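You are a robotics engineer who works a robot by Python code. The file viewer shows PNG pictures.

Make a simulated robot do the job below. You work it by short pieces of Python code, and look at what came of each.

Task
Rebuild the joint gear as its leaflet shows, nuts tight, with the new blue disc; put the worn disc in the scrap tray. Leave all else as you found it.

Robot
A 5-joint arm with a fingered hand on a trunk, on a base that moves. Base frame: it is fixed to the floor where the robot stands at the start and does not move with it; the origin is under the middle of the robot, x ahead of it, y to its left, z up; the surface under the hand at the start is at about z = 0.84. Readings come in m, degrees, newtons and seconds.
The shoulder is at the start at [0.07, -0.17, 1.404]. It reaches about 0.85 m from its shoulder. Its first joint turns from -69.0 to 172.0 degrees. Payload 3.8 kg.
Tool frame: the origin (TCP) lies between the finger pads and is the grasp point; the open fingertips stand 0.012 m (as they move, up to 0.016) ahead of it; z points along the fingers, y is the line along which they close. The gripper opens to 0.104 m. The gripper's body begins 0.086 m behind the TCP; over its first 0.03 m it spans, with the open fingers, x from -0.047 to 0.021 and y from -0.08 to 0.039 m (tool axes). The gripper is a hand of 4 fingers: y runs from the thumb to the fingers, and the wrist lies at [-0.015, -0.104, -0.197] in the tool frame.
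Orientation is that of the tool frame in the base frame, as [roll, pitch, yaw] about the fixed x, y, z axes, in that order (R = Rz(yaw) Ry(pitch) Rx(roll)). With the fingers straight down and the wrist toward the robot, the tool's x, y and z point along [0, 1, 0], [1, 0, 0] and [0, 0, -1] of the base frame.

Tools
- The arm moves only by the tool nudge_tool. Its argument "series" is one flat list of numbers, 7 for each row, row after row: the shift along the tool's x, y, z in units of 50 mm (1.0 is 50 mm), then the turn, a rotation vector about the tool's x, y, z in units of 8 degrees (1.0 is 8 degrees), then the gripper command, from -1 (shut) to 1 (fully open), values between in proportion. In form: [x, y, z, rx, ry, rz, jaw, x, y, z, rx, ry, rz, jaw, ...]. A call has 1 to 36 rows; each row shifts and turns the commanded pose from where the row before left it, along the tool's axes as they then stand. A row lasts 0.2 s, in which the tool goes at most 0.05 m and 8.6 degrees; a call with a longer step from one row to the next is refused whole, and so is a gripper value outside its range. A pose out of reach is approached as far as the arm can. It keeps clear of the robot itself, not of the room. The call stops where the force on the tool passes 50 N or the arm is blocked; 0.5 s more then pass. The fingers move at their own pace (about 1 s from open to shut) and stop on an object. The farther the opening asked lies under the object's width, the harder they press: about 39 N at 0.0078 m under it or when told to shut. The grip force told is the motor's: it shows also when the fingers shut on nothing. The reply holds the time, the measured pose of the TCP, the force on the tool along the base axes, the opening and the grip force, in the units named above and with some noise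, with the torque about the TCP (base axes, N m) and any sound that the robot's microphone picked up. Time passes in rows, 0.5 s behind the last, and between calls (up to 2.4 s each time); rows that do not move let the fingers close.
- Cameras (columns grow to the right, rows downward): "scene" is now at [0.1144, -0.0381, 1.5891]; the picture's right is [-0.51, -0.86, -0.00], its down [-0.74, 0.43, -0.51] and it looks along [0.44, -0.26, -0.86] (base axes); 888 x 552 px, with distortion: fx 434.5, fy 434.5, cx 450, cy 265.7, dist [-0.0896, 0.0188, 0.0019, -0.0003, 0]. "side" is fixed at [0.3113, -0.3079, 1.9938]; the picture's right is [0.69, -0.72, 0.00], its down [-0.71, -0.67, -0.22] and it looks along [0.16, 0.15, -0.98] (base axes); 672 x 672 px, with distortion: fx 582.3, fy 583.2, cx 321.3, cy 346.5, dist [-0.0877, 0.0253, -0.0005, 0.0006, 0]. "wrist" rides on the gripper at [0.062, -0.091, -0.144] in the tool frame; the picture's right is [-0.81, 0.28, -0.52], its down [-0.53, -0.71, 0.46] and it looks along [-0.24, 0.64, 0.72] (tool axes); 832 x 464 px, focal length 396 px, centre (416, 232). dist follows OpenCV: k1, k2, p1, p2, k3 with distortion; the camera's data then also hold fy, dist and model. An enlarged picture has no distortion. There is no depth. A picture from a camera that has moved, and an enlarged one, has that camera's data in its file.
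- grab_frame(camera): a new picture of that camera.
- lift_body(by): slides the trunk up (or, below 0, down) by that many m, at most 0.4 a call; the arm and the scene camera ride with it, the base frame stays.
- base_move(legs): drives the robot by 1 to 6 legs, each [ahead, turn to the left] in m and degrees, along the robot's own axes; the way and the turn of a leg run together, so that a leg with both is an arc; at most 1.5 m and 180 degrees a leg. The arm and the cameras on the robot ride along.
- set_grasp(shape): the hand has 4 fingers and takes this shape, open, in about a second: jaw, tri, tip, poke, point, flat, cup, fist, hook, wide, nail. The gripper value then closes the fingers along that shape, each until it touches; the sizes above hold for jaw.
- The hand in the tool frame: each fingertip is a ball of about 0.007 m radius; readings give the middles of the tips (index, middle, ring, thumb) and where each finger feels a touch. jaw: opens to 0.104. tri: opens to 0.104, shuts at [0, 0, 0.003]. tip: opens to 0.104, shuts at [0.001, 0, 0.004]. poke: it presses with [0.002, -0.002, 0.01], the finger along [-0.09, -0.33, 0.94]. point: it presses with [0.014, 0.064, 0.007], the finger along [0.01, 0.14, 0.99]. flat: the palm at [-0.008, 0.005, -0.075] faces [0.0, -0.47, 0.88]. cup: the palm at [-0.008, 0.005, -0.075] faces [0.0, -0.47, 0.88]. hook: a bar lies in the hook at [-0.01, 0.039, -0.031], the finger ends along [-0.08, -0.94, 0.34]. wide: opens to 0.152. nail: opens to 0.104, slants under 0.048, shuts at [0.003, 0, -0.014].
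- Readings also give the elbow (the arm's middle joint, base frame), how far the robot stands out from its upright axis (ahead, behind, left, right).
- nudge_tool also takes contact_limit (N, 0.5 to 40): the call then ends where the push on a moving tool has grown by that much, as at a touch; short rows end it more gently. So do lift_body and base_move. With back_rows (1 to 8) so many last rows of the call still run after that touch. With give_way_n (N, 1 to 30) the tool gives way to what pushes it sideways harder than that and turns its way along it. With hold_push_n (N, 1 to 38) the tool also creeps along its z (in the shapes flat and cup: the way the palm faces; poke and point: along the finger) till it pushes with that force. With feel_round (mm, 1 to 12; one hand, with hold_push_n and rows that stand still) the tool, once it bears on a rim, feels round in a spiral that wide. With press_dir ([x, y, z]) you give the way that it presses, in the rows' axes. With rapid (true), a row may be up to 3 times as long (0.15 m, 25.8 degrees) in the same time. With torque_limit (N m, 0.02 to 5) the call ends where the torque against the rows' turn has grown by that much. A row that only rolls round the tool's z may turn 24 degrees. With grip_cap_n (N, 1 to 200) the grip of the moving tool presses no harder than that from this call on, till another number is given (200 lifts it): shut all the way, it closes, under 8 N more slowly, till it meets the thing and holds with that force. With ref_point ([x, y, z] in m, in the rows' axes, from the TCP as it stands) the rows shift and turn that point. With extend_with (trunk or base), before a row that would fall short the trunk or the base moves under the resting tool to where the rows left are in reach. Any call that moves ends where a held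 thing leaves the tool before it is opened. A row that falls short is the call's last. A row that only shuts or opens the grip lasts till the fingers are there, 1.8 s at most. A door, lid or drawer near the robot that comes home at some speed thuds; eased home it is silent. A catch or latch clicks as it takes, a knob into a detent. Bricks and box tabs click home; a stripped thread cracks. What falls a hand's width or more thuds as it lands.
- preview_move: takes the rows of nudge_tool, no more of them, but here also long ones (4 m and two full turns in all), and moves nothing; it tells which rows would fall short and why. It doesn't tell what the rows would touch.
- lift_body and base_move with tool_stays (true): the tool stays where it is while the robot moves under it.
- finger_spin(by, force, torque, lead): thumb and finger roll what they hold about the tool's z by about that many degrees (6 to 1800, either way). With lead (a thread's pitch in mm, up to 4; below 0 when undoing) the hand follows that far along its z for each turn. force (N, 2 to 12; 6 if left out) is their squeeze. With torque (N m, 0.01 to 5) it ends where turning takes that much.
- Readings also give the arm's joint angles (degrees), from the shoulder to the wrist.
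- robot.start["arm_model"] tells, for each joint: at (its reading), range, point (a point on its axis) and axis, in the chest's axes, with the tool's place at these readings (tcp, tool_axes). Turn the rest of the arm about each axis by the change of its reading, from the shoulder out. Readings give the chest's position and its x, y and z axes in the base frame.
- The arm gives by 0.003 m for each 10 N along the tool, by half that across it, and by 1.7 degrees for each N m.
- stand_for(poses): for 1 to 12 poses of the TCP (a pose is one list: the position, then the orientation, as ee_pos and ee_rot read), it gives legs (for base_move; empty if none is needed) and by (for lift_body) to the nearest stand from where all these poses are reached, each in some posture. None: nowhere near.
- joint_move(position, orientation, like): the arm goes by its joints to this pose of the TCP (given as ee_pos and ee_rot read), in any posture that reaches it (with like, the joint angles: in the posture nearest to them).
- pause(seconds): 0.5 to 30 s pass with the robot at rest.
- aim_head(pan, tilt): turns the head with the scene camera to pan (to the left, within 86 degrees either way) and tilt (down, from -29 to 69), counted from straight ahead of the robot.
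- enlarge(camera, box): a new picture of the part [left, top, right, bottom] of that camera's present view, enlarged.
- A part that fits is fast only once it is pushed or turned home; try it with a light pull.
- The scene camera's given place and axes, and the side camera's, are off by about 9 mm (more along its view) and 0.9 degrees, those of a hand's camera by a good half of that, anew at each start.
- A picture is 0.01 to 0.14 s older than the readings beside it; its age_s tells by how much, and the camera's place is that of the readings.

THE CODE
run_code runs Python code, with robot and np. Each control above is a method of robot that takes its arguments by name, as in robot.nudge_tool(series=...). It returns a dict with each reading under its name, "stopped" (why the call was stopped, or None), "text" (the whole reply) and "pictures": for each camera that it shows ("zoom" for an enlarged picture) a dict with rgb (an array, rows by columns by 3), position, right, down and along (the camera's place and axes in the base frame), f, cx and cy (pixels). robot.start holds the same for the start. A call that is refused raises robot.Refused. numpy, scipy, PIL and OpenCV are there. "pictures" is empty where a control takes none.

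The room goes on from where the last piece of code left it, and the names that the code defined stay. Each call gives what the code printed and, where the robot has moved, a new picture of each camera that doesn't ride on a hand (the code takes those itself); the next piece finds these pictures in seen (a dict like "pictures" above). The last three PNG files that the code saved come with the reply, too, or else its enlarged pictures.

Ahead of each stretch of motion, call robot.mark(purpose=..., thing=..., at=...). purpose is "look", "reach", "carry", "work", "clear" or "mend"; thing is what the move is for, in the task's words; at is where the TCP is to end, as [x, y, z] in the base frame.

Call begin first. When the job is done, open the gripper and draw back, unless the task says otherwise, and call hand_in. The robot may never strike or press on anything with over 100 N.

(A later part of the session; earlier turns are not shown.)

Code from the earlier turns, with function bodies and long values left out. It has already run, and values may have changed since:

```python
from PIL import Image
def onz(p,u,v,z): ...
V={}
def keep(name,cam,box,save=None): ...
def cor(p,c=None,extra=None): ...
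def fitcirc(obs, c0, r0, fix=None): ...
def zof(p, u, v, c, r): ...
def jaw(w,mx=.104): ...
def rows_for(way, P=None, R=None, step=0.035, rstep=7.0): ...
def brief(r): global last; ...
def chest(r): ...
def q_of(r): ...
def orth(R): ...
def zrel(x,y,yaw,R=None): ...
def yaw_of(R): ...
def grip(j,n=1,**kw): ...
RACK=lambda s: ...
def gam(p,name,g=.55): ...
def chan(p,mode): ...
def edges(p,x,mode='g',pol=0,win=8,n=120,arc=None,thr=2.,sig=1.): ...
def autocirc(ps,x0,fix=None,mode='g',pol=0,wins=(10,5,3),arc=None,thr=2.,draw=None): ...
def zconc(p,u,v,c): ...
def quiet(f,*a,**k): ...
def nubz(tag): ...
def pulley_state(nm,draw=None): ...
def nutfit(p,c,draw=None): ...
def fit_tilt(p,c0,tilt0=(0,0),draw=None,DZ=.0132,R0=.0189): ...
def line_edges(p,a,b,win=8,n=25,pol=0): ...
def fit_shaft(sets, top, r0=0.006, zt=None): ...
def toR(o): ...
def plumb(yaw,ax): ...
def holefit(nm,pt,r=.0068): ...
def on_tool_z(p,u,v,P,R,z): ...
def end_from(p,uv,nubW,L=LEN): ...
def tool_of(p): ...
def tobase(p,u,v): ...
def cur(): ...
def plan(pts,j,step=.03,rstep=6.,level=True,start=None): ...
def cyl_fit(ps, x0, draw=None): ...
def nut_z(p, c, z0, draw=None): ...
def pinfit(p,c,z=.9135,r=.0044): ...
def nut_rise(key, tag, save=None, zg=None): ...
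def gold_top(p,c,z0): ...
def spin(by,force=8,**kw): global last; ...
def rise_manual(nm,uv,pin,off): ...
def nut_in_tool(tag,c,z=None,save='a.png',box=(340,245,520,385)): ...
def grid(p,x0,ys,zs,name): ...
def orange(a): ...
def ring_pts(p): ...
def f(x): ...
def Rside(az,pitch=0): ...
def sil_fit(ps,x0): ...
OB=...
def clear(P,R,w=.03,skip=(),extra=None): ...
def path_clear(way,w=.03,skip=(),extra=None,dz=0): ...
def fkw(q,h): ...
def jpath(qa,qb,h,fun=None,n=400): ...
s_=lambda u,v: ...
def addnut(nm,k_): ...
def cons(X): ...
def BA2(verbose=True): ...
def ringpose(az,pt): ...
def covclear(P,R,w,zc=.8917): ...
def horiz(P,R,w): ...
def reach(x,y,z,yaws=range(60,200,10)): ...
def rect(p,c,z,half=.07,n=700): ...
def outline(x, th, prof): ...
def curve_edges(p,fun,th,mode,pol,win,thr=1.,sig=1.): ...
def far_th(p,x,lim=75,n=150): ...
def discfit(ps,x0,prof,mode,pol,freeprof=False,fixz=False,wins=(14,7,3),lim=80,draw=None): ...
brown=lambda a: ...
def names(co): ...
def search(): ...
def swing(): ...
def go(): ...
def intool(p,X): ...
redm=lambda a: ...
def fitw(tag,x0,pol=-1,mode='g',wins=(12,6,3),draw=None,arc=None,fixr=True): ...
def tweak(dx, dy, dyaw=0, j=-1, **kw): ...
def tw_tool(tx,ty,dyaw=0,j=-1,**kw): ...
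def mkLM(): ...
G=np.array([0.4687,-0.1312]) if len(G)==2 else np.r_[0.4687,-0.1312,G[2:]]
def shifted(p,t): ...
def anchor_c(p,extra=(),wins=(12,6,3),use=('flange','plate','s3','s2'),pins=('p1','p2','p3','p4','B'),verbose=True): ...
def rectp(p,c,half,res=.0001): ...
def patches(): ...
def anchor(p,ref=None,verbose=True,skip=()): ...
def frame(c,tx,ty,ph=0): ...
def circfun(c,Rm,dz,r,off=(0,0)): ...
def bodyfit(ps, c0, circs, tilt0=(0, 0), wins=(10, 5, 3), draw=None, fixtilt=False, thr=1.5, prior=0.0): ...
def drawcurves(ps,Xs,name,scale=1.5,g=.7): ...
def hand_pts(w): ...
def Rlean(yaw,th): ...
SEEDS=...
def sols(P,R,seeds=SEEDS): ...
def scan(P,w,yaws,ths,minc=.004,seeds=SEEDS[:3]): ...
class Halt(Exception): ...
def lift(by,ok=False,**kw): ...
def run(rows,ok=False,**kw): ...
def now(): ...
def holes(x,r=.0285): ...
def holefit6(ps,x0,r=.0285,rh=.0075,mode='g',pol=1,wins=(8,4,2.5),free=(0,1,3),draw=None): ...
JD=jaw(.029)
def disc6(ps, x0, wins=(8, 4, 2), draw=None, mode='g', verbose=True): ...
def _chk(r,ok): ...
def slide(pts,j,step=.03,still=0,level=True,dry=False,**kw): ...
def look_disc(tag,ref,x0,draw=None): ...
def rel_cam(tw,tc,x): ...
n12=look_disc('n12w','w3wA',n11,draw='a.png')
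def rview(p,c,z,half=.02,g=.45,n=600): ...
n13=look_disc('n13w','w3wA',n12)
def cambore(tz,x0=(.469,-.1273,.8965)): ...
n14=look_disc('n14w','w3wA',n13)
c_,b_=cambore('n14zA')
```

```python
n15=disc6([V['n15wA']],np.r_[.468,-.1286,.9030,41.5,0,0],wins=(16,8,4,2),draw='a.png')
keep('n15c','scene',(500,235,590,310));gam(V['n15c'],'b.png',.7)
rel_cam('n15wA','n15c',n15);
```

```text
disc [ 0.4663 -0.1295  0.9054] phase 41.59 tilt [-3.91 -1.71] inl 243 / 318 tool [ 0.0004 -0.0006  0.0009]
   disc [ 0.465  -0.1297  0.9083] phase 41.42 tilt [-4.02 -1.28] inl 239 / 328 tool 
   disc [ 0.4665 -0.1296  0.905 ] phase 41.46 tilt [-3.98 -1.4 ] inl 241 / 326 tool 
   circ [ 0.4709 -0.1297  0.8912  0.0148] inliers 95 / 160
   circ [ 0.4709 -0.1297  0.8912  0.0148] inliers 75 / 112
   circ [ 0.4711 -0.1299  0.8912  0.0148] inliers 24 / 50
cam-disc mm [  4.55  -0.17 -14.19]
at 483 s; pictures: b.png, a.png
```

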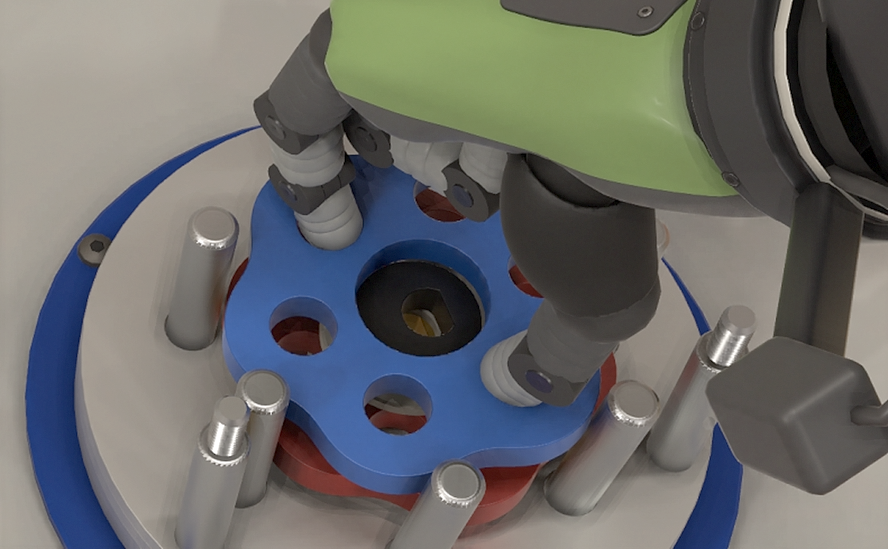

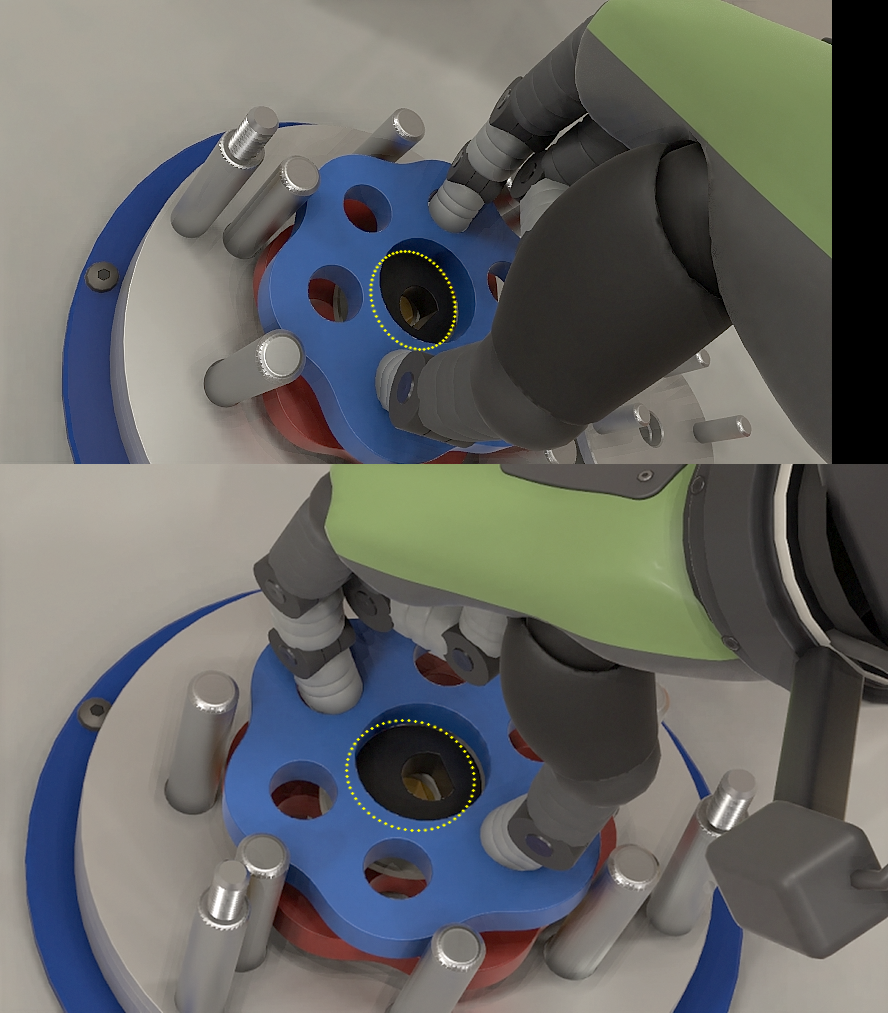

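```python
robot.mark(purpose='mend',thing='new blue disc',at=[0.467,-0.129,0.897])
lift(-0.0095,contact_limit=2.5,ok=True)
keep('n16w','wrist',(230,150,630,430));V['n16wA']=anchor(V['n16w'],V['w3wA']);P,R=tool_of(V['n16wA'])
n16=disc6([V['n16wA']],np.r_[P+R@[0,0,.001],41.5,-.03,-.01],wins=(16,8,4,2),draw='a.png')
keep('n16c','scene',(500,235,590,310));gam(V['n16c'],'b.png',.7)
```

```text
clock: 484.1 | ee_pos: [0.4667, -0.1296, 0.8989] | ee_rot: [180.0, -0.2, 132.0] | wrist_force: [2.3, 1.6, -0.5] | moment: [0.02, -0.06, -0.01] | finger_gap: 0.0431 | grasp_force: 0.5 | fingertips: [[0.0003, 0.0275, 0.0045], [-0.0082, -0.0024, -0.0578], [-0.0244, -0.0037, -0.0658], [0.0006, -0.0276, 0.0021]] | touch: [[0.0012, 0.0358, 0.0053], -, -, [-0.001, -0.0347, 0.0026]] | joint angles: [-53.5, 90.4, 0.0, 122.5, 0.0, -25.3, 80.9] | chest position: [0.0002, 0.0004, 1.3234]
   anchor t [ 1.27 -0.48  0.02] TCP [ 0.4666 -0.1293  0.8982] [('s3', 0.97, 0.03), ('Bs', 0.85, 0.05), ('Bb', 0.98, 0.05), ('p1', 0.96, 0.07), ('p2', 0.75, 0.62), ('p3b', 0.89, 0.08)]
   disc [ 0.4667 -0.1292  0.8974] phase 41.8 tilt [-3.62 -0.98] inl 242 / 315 tool [0.     0.0001 0.0008]
at 484 s; pictures: scene, side, a.png, b.png
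```

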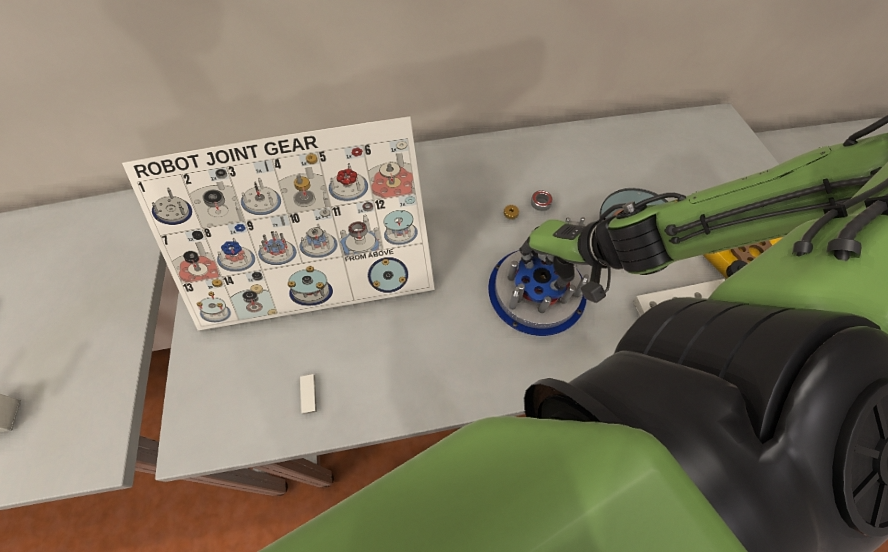

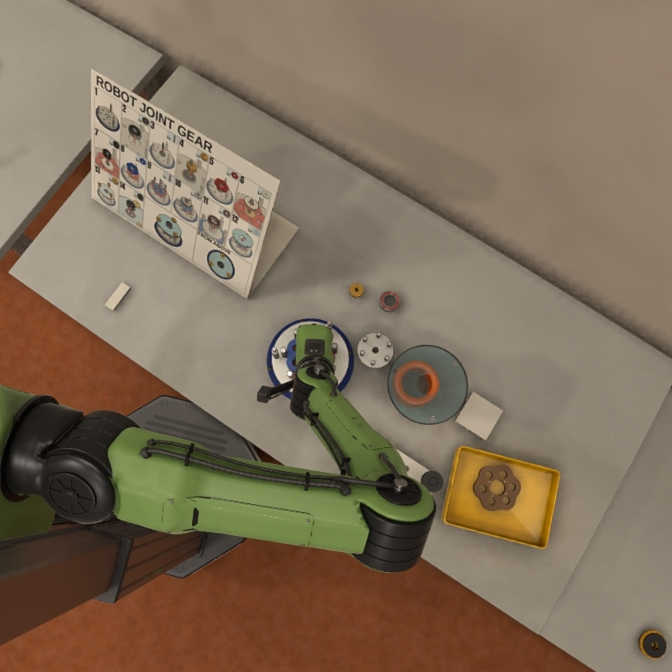

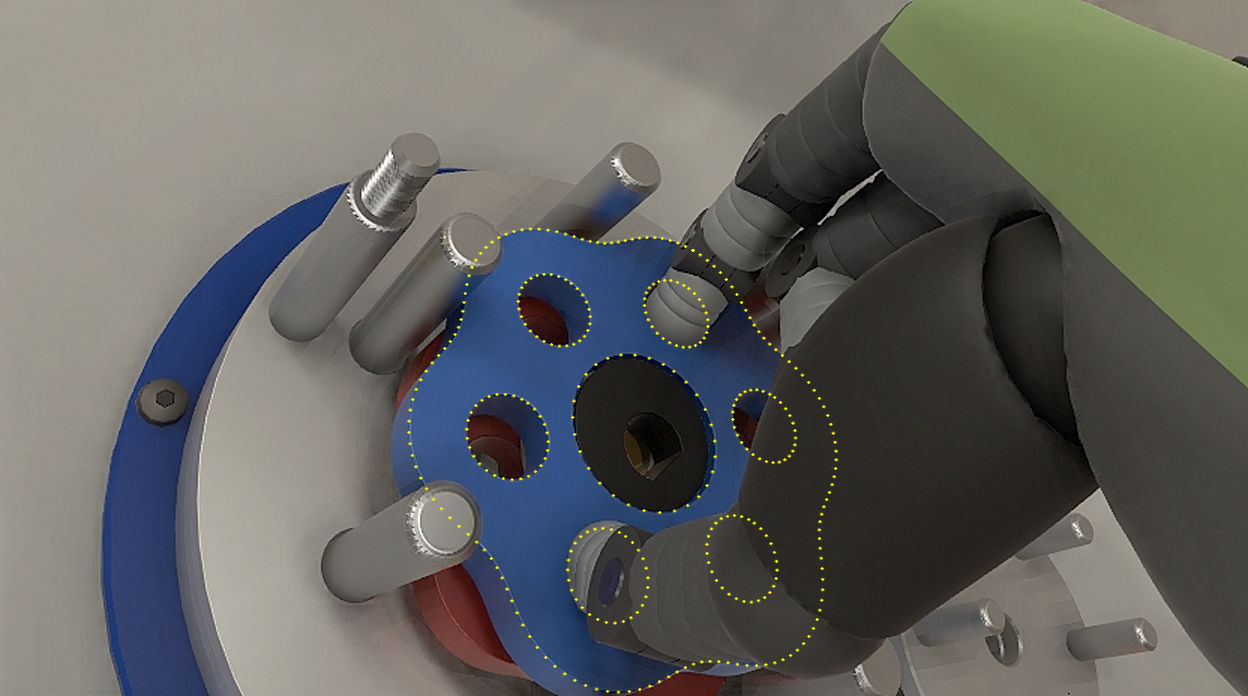

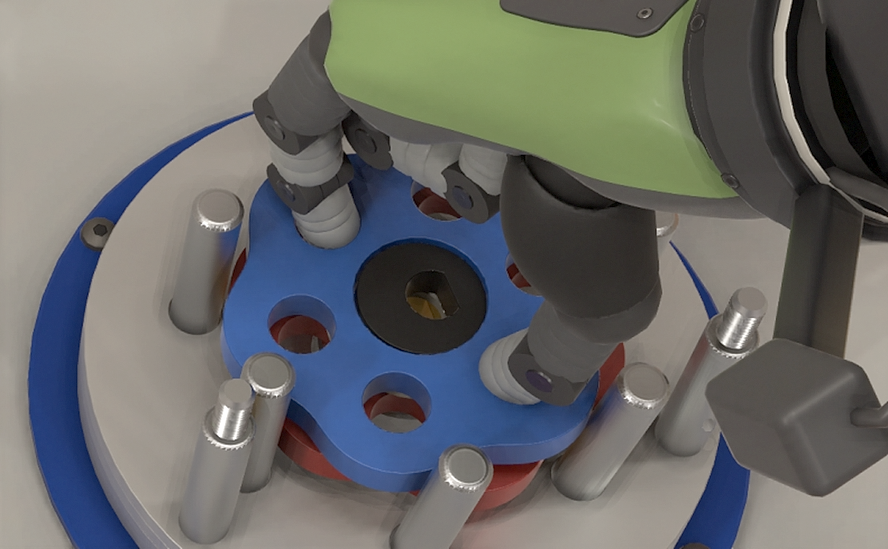

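```python
dz=tweak(.0020,.0016,0,j=jaw(.0398))
lift(-dz-.0012,contact_limit=3,ok=True)
keep('n17w','wrist',(230,150,630,430));V['n17wA']=anchor(V['n17w'],V['w3wA']);P,R=tool_of(V['n17wA'])
n17=disc6([V['n17wA']],np.r_[P+R@[0,0,.001],41.5,-.02,0],wins=(16,8,4,2),draw='a.png')
keep('n17c','scene',(500,235,590,310));gam(V['n17c'],'b.png',.7)
```

```text
tweak dz mm 2.09
clock: 484.8 | ee_pos: [0.4676, -0.1279, 0.9027] | ee_rot: [180.0, -0.2, 132.0] | wrist_force: [-0.1, 0.3, 1.2] | moment: [-0.02, 0.02, 0.0] | finger_gap: 0.0382 | grasp_force: 3.5 | fingertips: [[-0.0005, 0.0244, 0.0047], [-0.0087, -0.0052, -0.0514], [-0.025, -0.0071, -0.0602], [-0.0005, -0.0264, 0.0028]] | touch: [[0.0006, 0.02, 0.0047], -, -, [0.0003, -0.0224, 0.0049]] | joint angles: [-53.5, 91.1, 0.0, 122.7, 0.0, -25.4, 81.7] | joints allow a turn about the tool's z of: [0.0, 0.0] | chest position: [0.0005, -0.0008, 1.3246]
clock: 485.8 | ee_pos: [0.4669, -0.1281, 0.8981] | ee_rot: [180.0, -0.1, 132.0] | wrist_force: [-0.3, -1.1, 0.7] | moment: [-0.01, 0.0, 0.0] | finger_gap: 0.0368 | grasp_force: 0.5 | fingertips: [[-0.0005, 0.0244, 0.0047], [-0.0087, -0.0039, -0.0501], [-0.025, -0.0066, -0.0584], [0.0001, -0.0278, 0.0027]] | touch: [[-0.0003, 0.0206, 0.0035], -, -, [0.0003, -0.0225, 0.003]] | joint angles: [-53.5, 91.2, 0.0, 122.7, 0.0, -25.5, 81.8] | chest position: [-0.0002, -0.0003, 1.3222]
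   anchor t [ 0.01 -0.66  0.77] TCP [ 0.4679 -0.1276  0.8977] [('s3', 0.97, 0.04), ('B', 0.81, 0.78), ('Bs', 0.9, 0.09), ('Bb', 0.98, 0.03), ('p1', 0.96, 0.09), ('p2', 0.75, 0.4), ('p3', 0.84, 1.39), ('p3b', 0.96, 0.11)]
   disc [ 0.468  -0.128   0.8961] phase 41.93 tilt [-0.06  0.16] inl 240 / 314 tool [-0.0004 -0.0002  0.0016]
at 486 s; pictures: scene, side, a.png, b.png
```

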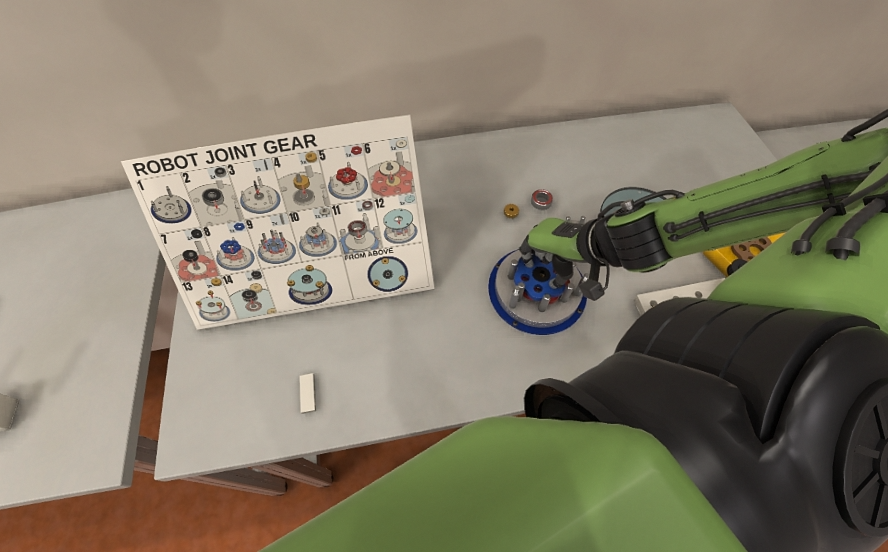

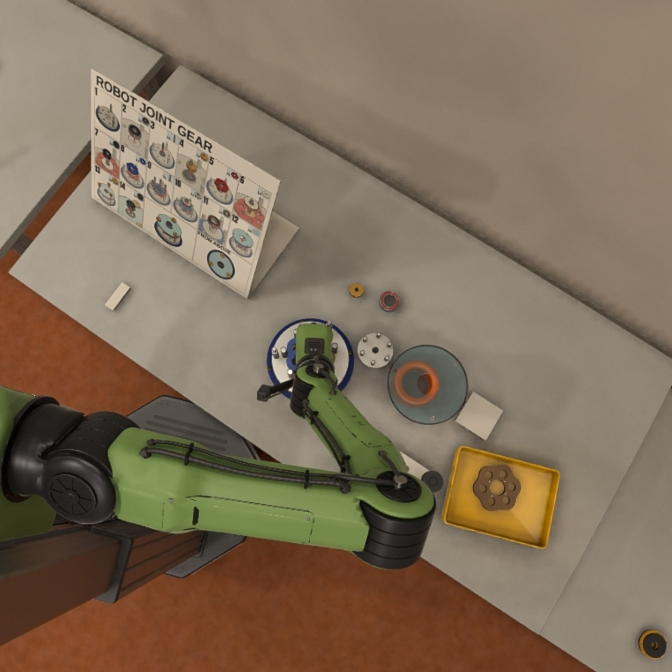

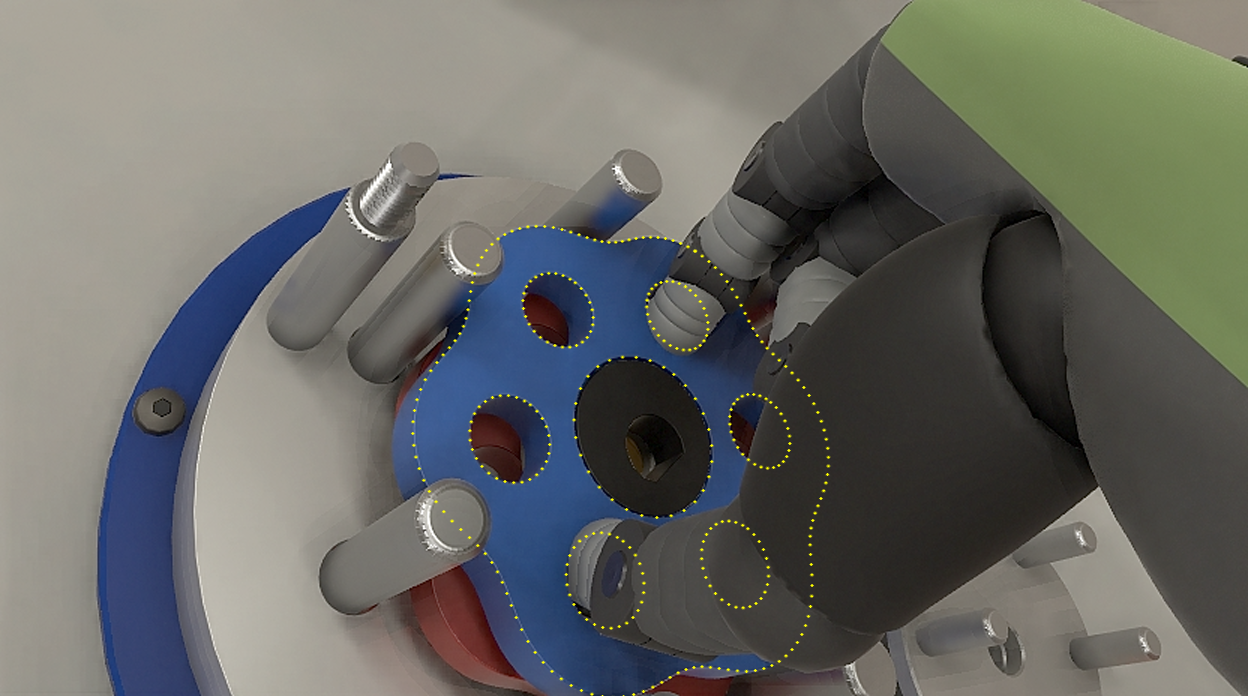

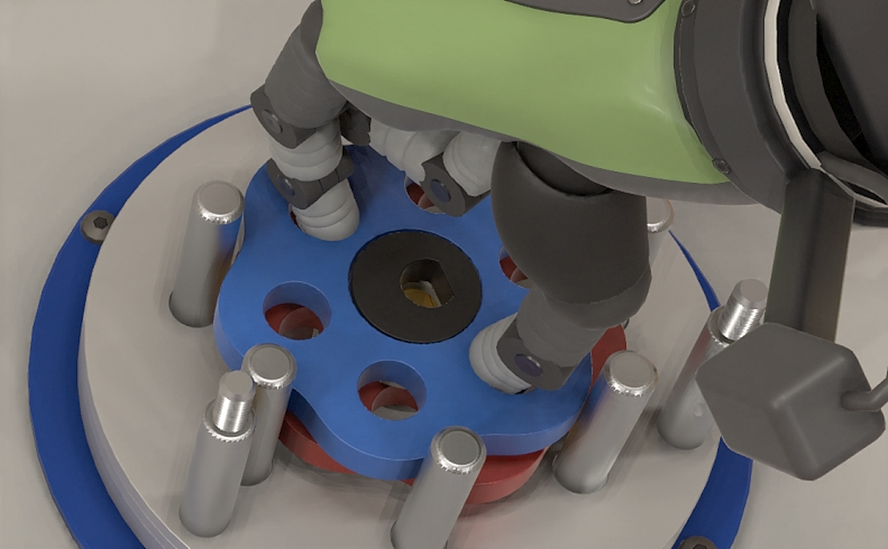

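```python
robot.mark(purpose='clear',thing='new blue disc',at=[0.468,-0.128,0.95])
lift(0.004,contact_limit=3)
keep('n18w','wrist',(230,150,630,430));V['n18wA']=anchor(V['n18w'],V['w4wA']);P,R=tool_of(V['n18wA'])
n18=disc6([V['n18wA']],np.r_[n17[:2],.898,41.9,0,0],wins=(16,8,4,2),draw='a.png')
```

```text
clock: 486.6 | ee_pos: [0.4675, -0.1269, 0.9026] | ee_rot: [180.0, -0.1, 132.0] | wrist_force: [-0.3, 0.3, -0.5] | moment: [-0.02, -0.01, 0.01] | finger_gap: 0.0355 | grasp_force: 0.5 | fingertips: [[-0.0005, 0.0244, 0.0047], [-0.0079, -0.0037, -0.0496], [-0.0253, -0.008, -0.0568], [-0.0004, -0.0267, 0.0031]] | touch: [[0.0001, 0.0206, 0.0061], -, -, [0.0, -0.0215, 0.0052]] | joint angles: [-53.5, 91.2, 0.0, 122.7, 0.0, -25.5, 81.8] | chest position: [-0.0003, -0.0003, 1.3254]
   anchor t [ 0.45 -0.3  -1.07] TCP [ 0.4682 -0.1279  0.9   ] [('s3', 0.96, 0.08), ('B', 0.8, 0.8), ('Bs', 0.9, 0.07), ('Bb', 0.98, 0.04), ('p1', 0.95, 0.05), ('p2', 0.75, 0.02), ('p3', 0.81, 0.19), ('p3b', 0.96, 0.02)]
   disc [ 0.4687 -0.1278  0.8959] phase 41.56 tilt [-0.01  0.11] inl 249 / 319 tool [-0.0003  0.0004  0.0041]
at 487 s; pictures: scene, side, a.png
```

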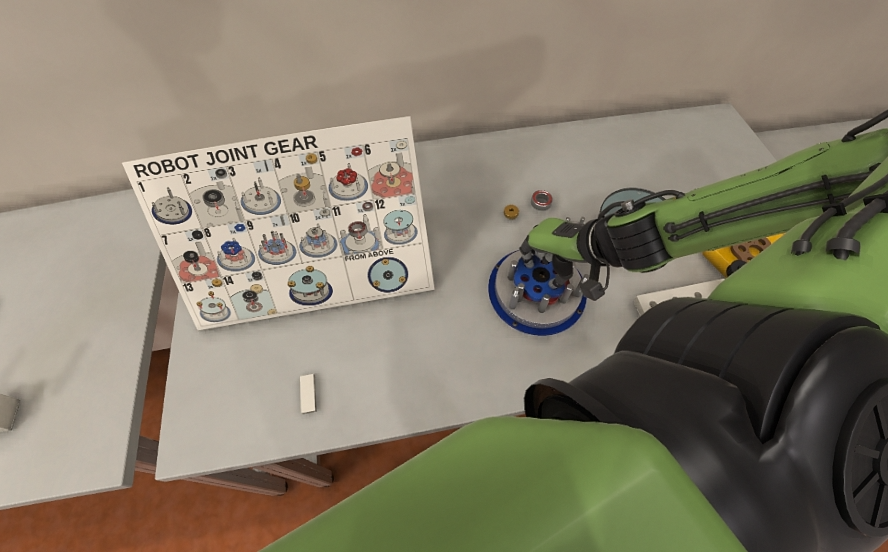

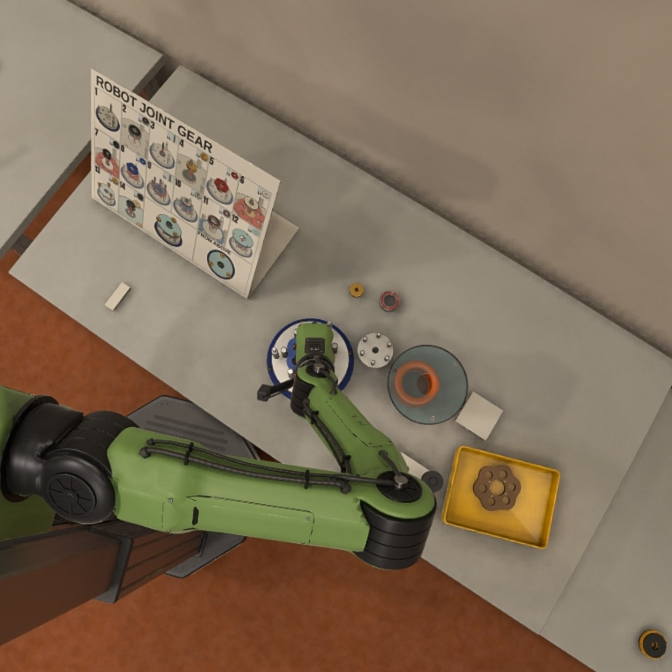

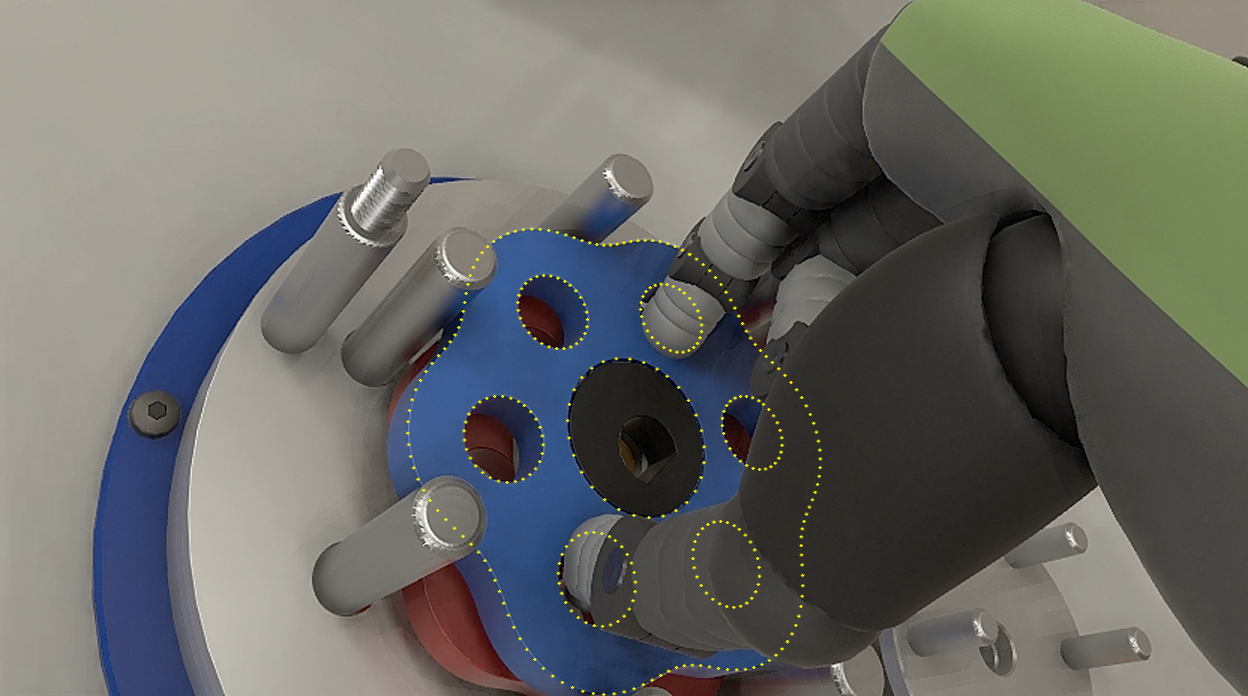

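```python
lift(0.009,contact_limit=3)
keep('n19w','wrist',(230,150,630,430));V['n19wA']=anchor(V['n19w'],V['n7wA'])
n19=disc6([V['n19wA']],n18,wins=(10,5,2),draw='a.png')
# carrier geometry from the earlier low scene view and the side view
keep('k1s','side',(350,325,402,377))
kk=autocirc([V['k1s']],[.5705,-.213,.8615,.0068],fix={2:.8615},pol=1,wins=(14,6,3))
q_=cor(V['k1s']);tips=[onz(q_,u,v,.8845) for u,v in [(379,114),(518,236),(484,416),(305,471),(161,347),(199,168)]];print(np.mean(tips,0),[round(float(np.hypot(*(t-np.mean(tips,0))[:2])),4) for t in tips],[round(float(np.degrees(np.arctan2(*(t-np.mean(tips,0))[1::-1]))),1) for t in tips])
for tg in ('r3cA','r2cA'):
    th_=np.linspace(0,2*np.pi,60);c0=np.r_[kk[:2],.8615]
    drawcurves([V[tg]],[circfun(c0,np.eye(3),0,.0358)(th_),circfun(c0,np.eye(3),-.005,.0358)(th_)]+[circfun(t,np.eye(3),0,.003)(th_[::5]) for t in tips],'b.png' if tg=='r3cA' else 'c.png')
```

```text
clock: 487.8 | ee_pos: [0.4689, -0.1276, 0.9056] | ee_rot: [180.0, -0.1, 132.0] | wrist_force: [-0.8, 0.6, 0.6] | moment: [0.0, -0.03, 0.0] | finger_gap: 0.0392 | grasp_force: 0.1 | fingertips: [[-0.0004, 0.0271, 0.0039], [-0.0078, -0.0033, -0.0459], [-0.0248, -0.0071, -0.0554], [0.0005, -0.0285, 0.0029]] | joint angles: [-53.5, 91.3, 0.0, 122.6, 0.0, -25.4, 81.9] | chest position: [0.0003, 0.0001, 1.33] | stopped: the held thing left the tool; the commanded pose is now the measured one
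Traceback (most recent call last):
  File "code163", line 1, in <module>
    lift(0.009,contact_limit=3)
    ~~~~^^^^^^^^^^^^^^^^^^^^^^^
  File "code132", line 6, in lift
    def lift(by,ok=False,**kw): return _chk(brief(robot.lift_body(by=float(by),**kw)),ok)
                                       ~~~~^^^^^^^^^^^^^^^^^^^^^^^^^^^^^^^^^^^^^^^^^^^^^^
  File "code146", line 3, in _chk
    if s and (not ok or 'left the tool' in str(s)): raise Halt(s)
                                                    ^^^^^^^^^^^^^
Halt: the held thing left the tool; the commanded pose is now the measured one
at 488 s; pictures: scene, side
```

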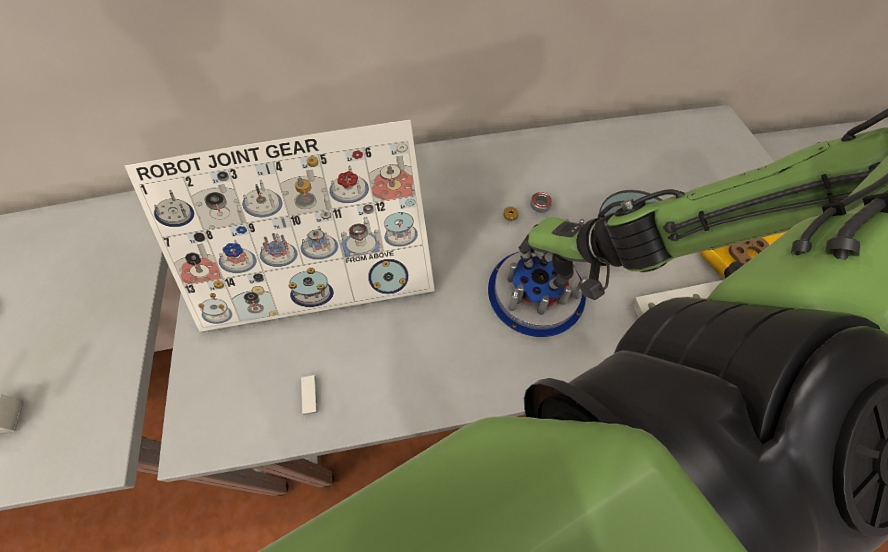

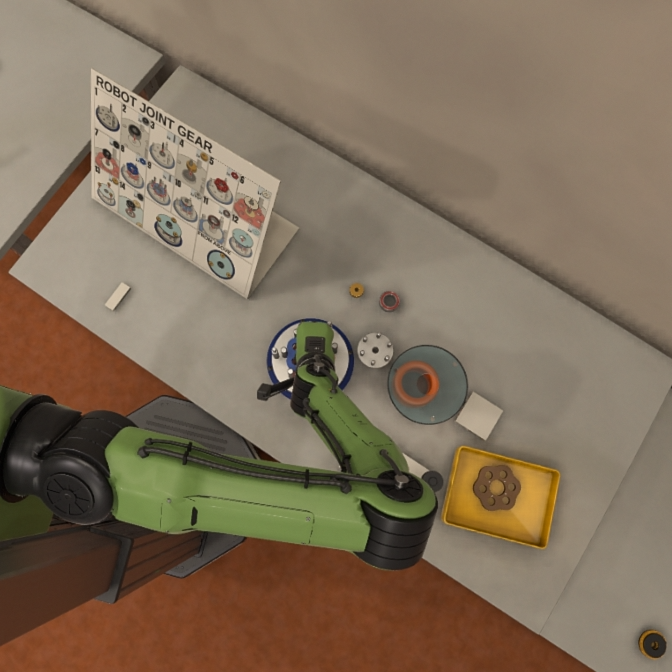

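```python
keep('n19w','wrist',(230,150,630,430));V['n19wA']=anchor(V['n19w'],V['n7wA'])
n19=disc6([V['n19wA']],n18,wins=(10,5,2),draw='a.png')
keep('k1s','side',(350,325,402,377))
kk=autocirc([V['k1s']],[.5705,-.213,.8615,.0068],fix={2:.8615},pol=1,wins=(14,6,3))
q_=cor(V['k1s']);tips=[onz(q_,u,v,.8845) for u,v in [(379,114),(518,236),(484,416),(305,471),(161,347),(199,168)]];print(np.mean(tips,0),[round(float(np.hypot(*(t-np.mean(tips,0))[:2])),4) for t in tips],[round(float(np.degrees(np.arctan2(*(t-np.mean(tips,0))[1::-1]))),1) for t in tips])
th_=np.linspace(0,2*np.pi,60);c0=np.r_[kk[:2],.8615]
drawcurves([V['r3cA'],V['r2cA']],[circfun(c0,np.eye(3),0,.0358)(th_),circfun(c0,np.eye(3),-.005,.0358)(th_)]+[circfun(t,np.eye(3),0,.003)(th_[::5]) for t in tips],'b.png')
```

```text
anchor t [-0.16 -0.8  -0.82] TCP [ 0.4689 -0.128   0.9063] [('s3', 0.97, 0.1), ('B', 0.78, 0.13), ('Bs', 0.92, 0.03), ('Bb', 0.98, 0.02), ('p1', 0.96, 0.06), ('p2', 0.89, 0.03), ('p3', 0.88, 0.33), ('p3b', 0.97, 0.05)]
   disc [ 0.4686 -0.1277  0.8961] phase 41.7 tilt [-0.03  0.16] inl 264 / 340 tool [0.0004 0.     0.0102]
   circ [ 0.5703 -0.213   0.8615  0.0069] inliers 117 / 120
[ 0.5702 -0.2131  0.8845] [0.0283, 0.0283, 0.0285, 0.0283, 0.0286, 0.0285] [30.5, -28.9, -88.9, -148.8, 150.9, 91.2]
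at 488 s; pictures: a.png, b.png
```

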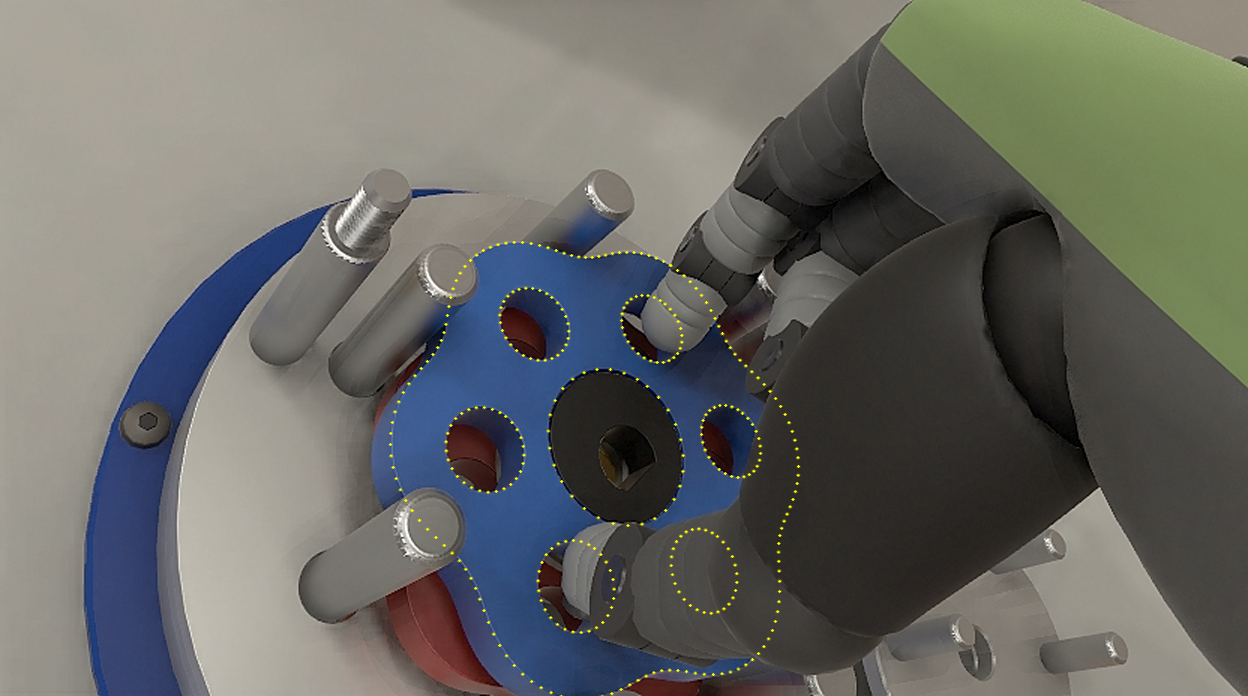

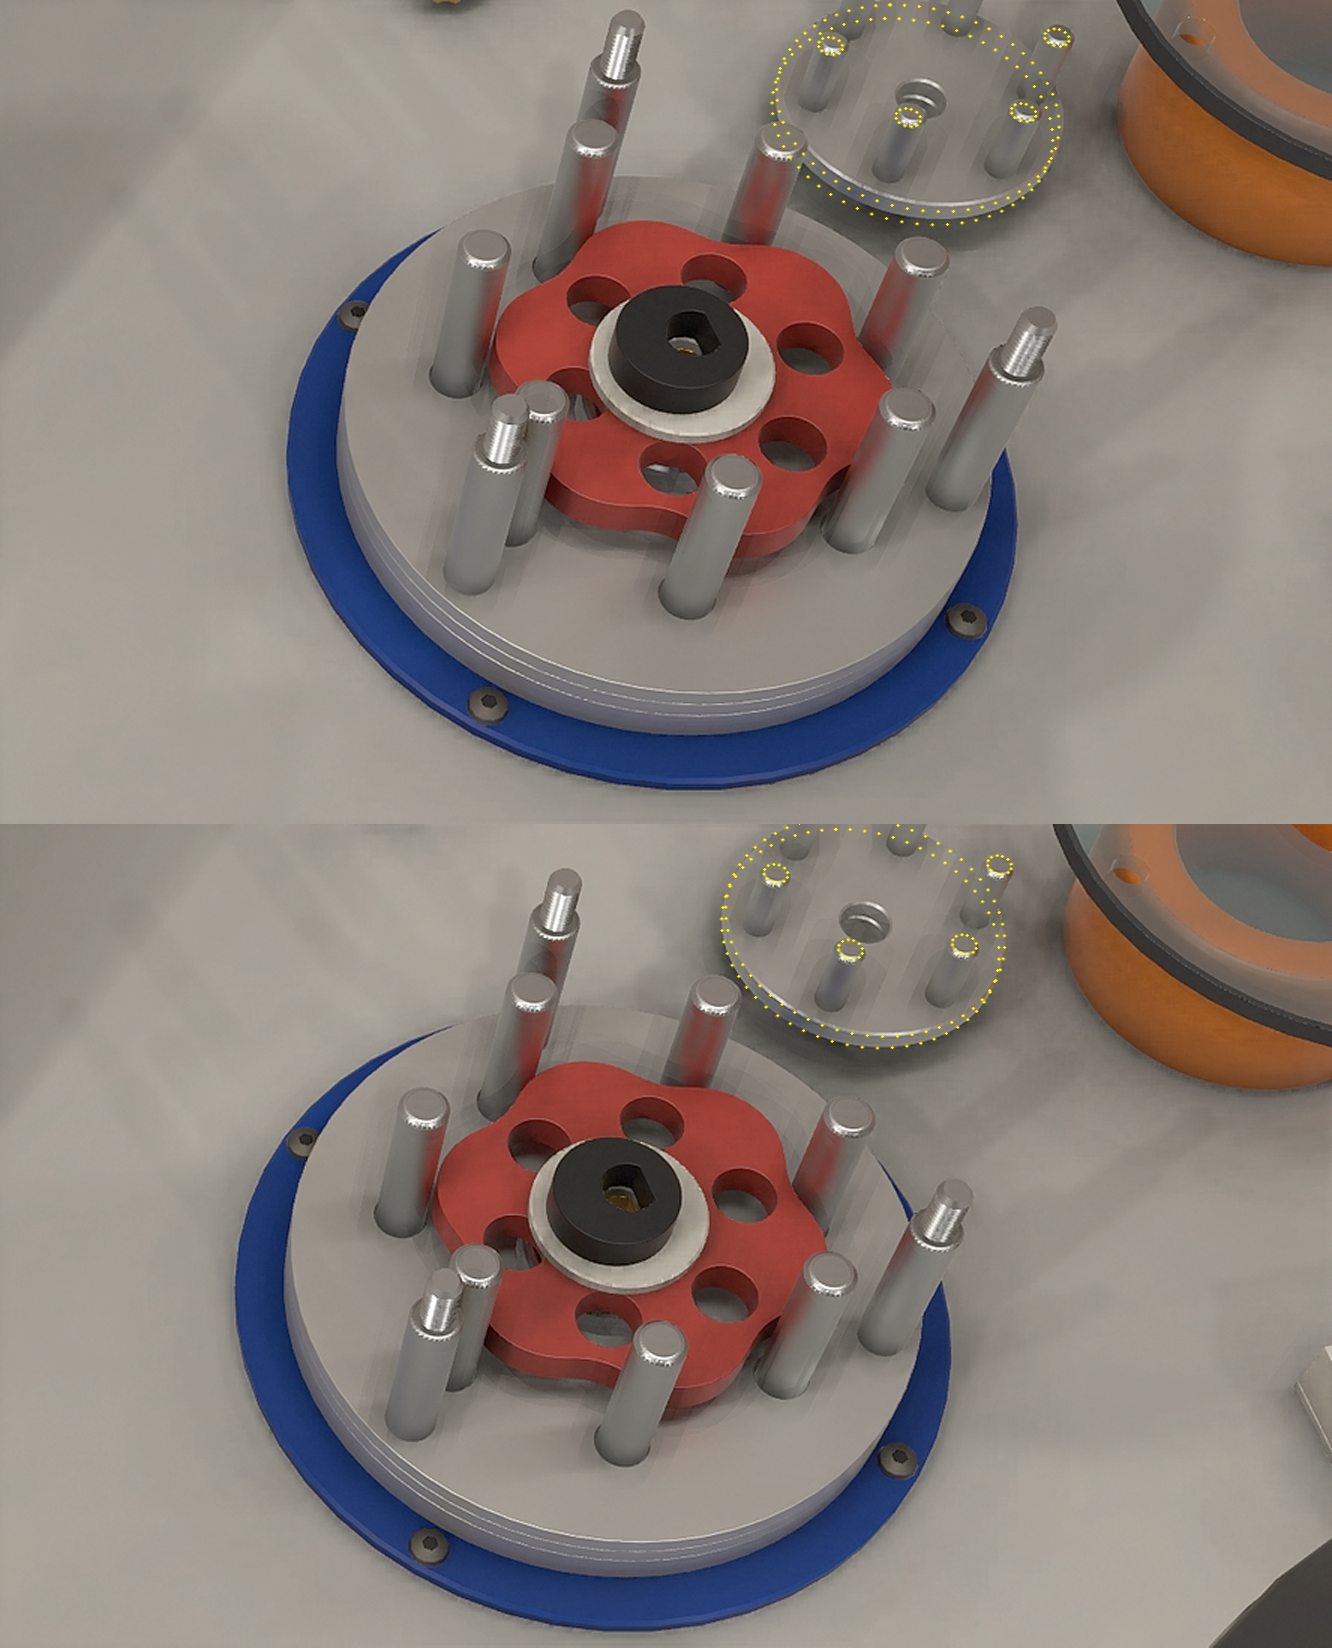

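```python
OB.pop('disc',None);KC=np.array([0.5703,-0.213,0.8593])
def tcp_for(c,R): return np.array(c)-R@np.array([0,0,.0035])
print('pick');
for yw,th in ((121,-30),(124,-31),(128,-33),(121,-20)):
    R=Rlean(yw,th);P=tcp_for(KC,R);c=clear(P,R,.085,skip=('carrier',));print(yw,th,{k:round(v,3) for k,v in c.items() if v<.015},[(q.round(0).tolist(),round(h,3)) for q,h in sols(P,R)])
for c0 in ([.75,-.20,.876],[.74,-.27,.876]):
  for yw in (105,120,135,150):
    print(c0,yw)
    for th in (72,55,37,18,0,-18,-36):
        R=Rlean(yw,th);P=tcp_for(c0,R);c=clear(P,R,.085,skip=('carrier',));k=min(c,key=c.get)
        print('   ',th,k,round(c[k],3),[(q.round(0).astype(int).tolist(),round(h,3)) for q,h in sols(P,R,SEEDS[:4])])
```

```text
pick
121 -30 {'gear': 0.006, 'bench': 0.01} [([-55.0, 104.0, 120.0, -54.0, 86.0], 1.245), ([-20.0, 41.0, 99.0, -45.0, 16.0], 1.377), ([-52.0, 82.0, 92.0, 13.0, -119.0], 1.281), ([-42.0, 95.0, 62.0, 92.0, -101.0], 1.062)]
124 -31 {'gear': 0.006, 'bench': 0.01} [([-51.0, 98.0, 121.0, -53.0, 76.0], 1.242), ([-21.0, 41.0, 98.0, -42.0, 13.0], 1.381), ([-53.0, 83.0, 92.0, 12.0, -120.0], 1.282), ([-41.0, 96.0, 61.0, 94.0, -103.0], 1.052)]
128 -33 {'gear': 0.007, 'bench': 0.01, 'studC': 0.015} [([-45.0, 89.0, 121.0, -51.0, 61.0], 1.243), ([-23.0, 44.0, 100.0, -41.0, 12.0], 1.369), ([-54.0, 85.0, 93.0, 11.0, -123.0], 1.283), ([-41.0, 97.0, 60.0, 96.0, -106.0], 1.037)]
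121 -20 {'bench': 0.011} [([-54.0, 100.0, 114.0, -39.0, 87.0], 1.27), ([-51.0, 79.0, 92.0, 15.0, -115.0], 1.281), ([-41.0, 90.0, 64.0, 87.0, -98.0], 1.087)]
[0.75, -0.2, 0.876] 105
    72 bench 0.011 [([-31, 96, 91, 4, -21], 1.122), ([-21, 81, 88, 11, -31], 1.123)]
    55 bench 0.027 [([-35, 99, 91, 3, -31], 1.128), ([-21, 79, 90, 4, -47], 1.126)]
    37 bench 0.028 [([-34, 97, 94, -5, -46], 1.124), ([-20, 76, 91, 2, -64], 1.127)]
    18 bench 0.028 [([-47, 119, 65, 30, 142], 1.102), ([-30, 90, 91, 1, -65], 1.12), ([-19, 75, 96, -13, -83], 1.118)]
    0 bench 0.028 [([-61, 126, 73, 6, 139], 1.199), ([-38, 101, 83, 16, -66], 1.127), ([-20, 74, 92, -6, -97], 1.122)]
    -18 bench 0.027 [([-20, 75, 91, -6, -112], 1.121)]
    -36 bench 0.027 [([23, 38, 83, -73, -2], 1.222), ([-26, 85, 95, -14, -116], 1.11)]
[0.75, -0.2, 0.876] 120
    72 bench 0.011 [([-33, 98, 91, 4, -26], 1.123), ([-21, 79, 88, 8, -38], 1.124)]
    55 bench 0.027 [([-35, 99, 91, 2, -40], 1.128), ([-20, 76, 90, 3, -56], 1.127)]
    37 bench 0.028 [([-32, 95, 95, -8, -57], 1.119), ([-17, 70, 89, 1, -77], 1.134)]
    18 bench 0.028 [([-36, 98, 88, 8, -68], 1.127), ([-18, 71, 90, -1, -94], 1.129)]
    0 bench 0.028 [([-53, 123, 69, 21, 123], 1.148), ([-17, 70, 89, -2, -111], 1.131)]
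    -18 bench 0.027 [([-64, 129, 78, -7, 120], 1.221), ([-25, 82, 92, -8, -114], 1.114)]
    -36 bench 0.027 [([-29, 88, 95, -14, -121], 1.113)]
[0.75, -0.2, 0.876] 135
    72 bench 0.011 [([-32, 96, 91, 3, -34], 1.121), ([-19, 77, 88, 9, -44], 1.124)]
    55 bench 0.027 [([-33, 96, 91, 2, -51], 1.122), ([-17, 72, 90, 1, -67], 1.132)]
    37 bench 0.028 [([-32, 94, 91, 0, -68], 1.12), ([-16, 69, 89, 0, -88], 1.135)]
    18 bench 0.028 [([-17, 69, 88, -1, -105], 1.132)]
    0 bench 0.028 [([-48, 123, 61, 40, 112], 1.085), ([-23, 79, 91, -5, -111], 1.116)]
    -18 bench 0.027 [([-53, 123, 78, 6, 100], 1.17), ([-28, 86, 93, -10, -119], 1.114)]
    -36 bench 0.027 [([-55, 125, 90, -21, 91], 1.184), ([-31, 91, 93, -11, -127], 1.118)]
[0.75, -0.2, 0.876] 150
    72 bench 0.011 [([-30, 93, 90, 6, -44], 1.116), ([-18, 75, 90, 2, -53], 1.126)]
    55 bench 0.027 [([-30, 92, 93, -2, -63], 1.116), ([-15, 66, 88, 0, -80], 1.142)]
    37 bench 0.028 [([-27, 86, 93, -5, -84], 1.112), ([-16, 68, 88, -1, -98], 1.135)]
    18 bench 0.028 [([-21, 77, 91, -5, -109], 1.117)]
    0 bench 0.028 [([-26, 84, 92, -7, -117], 1.114)]
    -18 bench 0.027 [([-47, 120, 73, 23, 86], 1.129), ([-30, 90, 95, -17, -126], 1.114)]
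    -36 bench 0.027 [([-43, 115, 89, -6, 70], 1.146), ([-33, 93, 92, -10, -133], 1.122)]
[0.74, -0.27, 0.876] 105
    72 bench 0.011 [([-36, 92, 83, 8, -26], 1.178), ([-27, 79, 86, 0, -35], 1.185)]
    55 cover 0.027 [([-39, 93, 86, 1, -37], 1.18), ([-27, 78, 85, 1, -51], 1.185)]
    37 cover 0.028 [([-40, 94, 86, -1, -50], 1.181), ([-27, 77, 85, 0, -66], 1.184)]
    18 bench 0.028 [([-48, 112, 56, 39, 135], 1.113), ([-39, 92, 83, 6, -65], 1.179), ([-27, 76, 85, -1, -81], 1.183)]
    0 bench 0.028 [([-59, 117, 68, 12, 130], 1.203), ([-46, 100, 74, 23, -68], 1.175), ([-27, 76, 85, -4, -96], 1.182)]
    -18 bench 0.027 [([-29, 78, 85, -6, -108], 1.178)]
    -36 bench 0.027 [([-32, 83, 85, -6, -116], 1.174)]
[0.74, -0.27, 0.876] 120
    72 bench 0.011 [([-36, 91, 84, 6, -33], 1.177), ([-27, 79, 84, 3, -42], 1.183)]
    55 bench 0.027 [([-38, 92, 86, 0, -47], 1.178), ([-26, 77, 85, 1, -59], 1.184)]
    37 bench 0.028 [([-38, 91, 87, -3, -63], 1.177), ([-26, 75, 85, -1, -77], 1.184)]
    18 bench 0.028 [([-43, 96, 78, 14, -71], 1.178), ([-26, 74, 85, -4, -94], 1.184)]
    0 bench 0.028 [([-53, 115, 62, 28, 115], 1.161), ([-28, 76, 85, -6, -106], 1.18)]
    -18 bench 0.027 [([-60, 118, 75, -2, 108], 1.22), ([-31, 81, 85, -6, -114], 1.176)]
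    -36 bench 0.027 [([-35, 86, 85, -7, -121], 1.175)]
[0.74, -0.27, 0.876] 135
    72 bench 0.011 [([-35, 89, 85, 3, -43], 1.175), ([-25, 76, 84, 2, -51], 1.185)]
    55 bench 0.027 [([-36, 89, 84, 4, -59], 1.175), ([-25, 74, 84, -1, -70], 1.185)]
    37 bench 0.028 [([-38, 91, 82, 6, -73], 1.175), ([-25, 73, 85, -3, -89], 1.185)]
    18 bench 0.028 [([-26, 75, 85, -6, -104], 1.182)]
    0 bench 0.028 [([-49, 117, 53, 47, 105], 1.099), ([-30, 80, 85, -6, -113], 1.177)]
    -18 bench 0.027 [([-52, 114, 72, 12, 91], 1.188), ([-34, 85, 86, -9, -120], 1.175)]
    -36 cover 0.024 [([-50, 111, 87, -15, 77], 1.194), ([-38, 89, 86, -9, -127], 1.177)]
[0.74, -0.27, 0.876] 150
    72 bench 0.011 [([-34, 88, 86, -1, -53], 1.172), ([-24, 74, 83, 2, -61], 1.186)]
    55 bench 0.027 [([-36, 88, 84, 2, -71], 1.173), ([-23, 71, 84, -2, -83], 1.187)]
    37 bench 0.028 [([-32, 84, 78, 15, -88], 1.164), ([-25, 73, 85, -5, -100], 1.182)]
    18 bench 0.028 [([-29, 79, 84, -4, -111], 1.176)]
    0 bench 0.028 [([-33, 84, 84, -4, -120], 1.175)]
    -18 bench 0.027 [([-48, 112, 66, 29, 78], 1.153), ([-37, 88, 84, -5, -127], 1.176)]
    -36 cover 0.025 [([-42, 104, 82, 1, 59], 1.181), ([-40, 91, 87, -13, -134], 1.179)]
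at 488 s; pictures: none, as the robot has not moved
```

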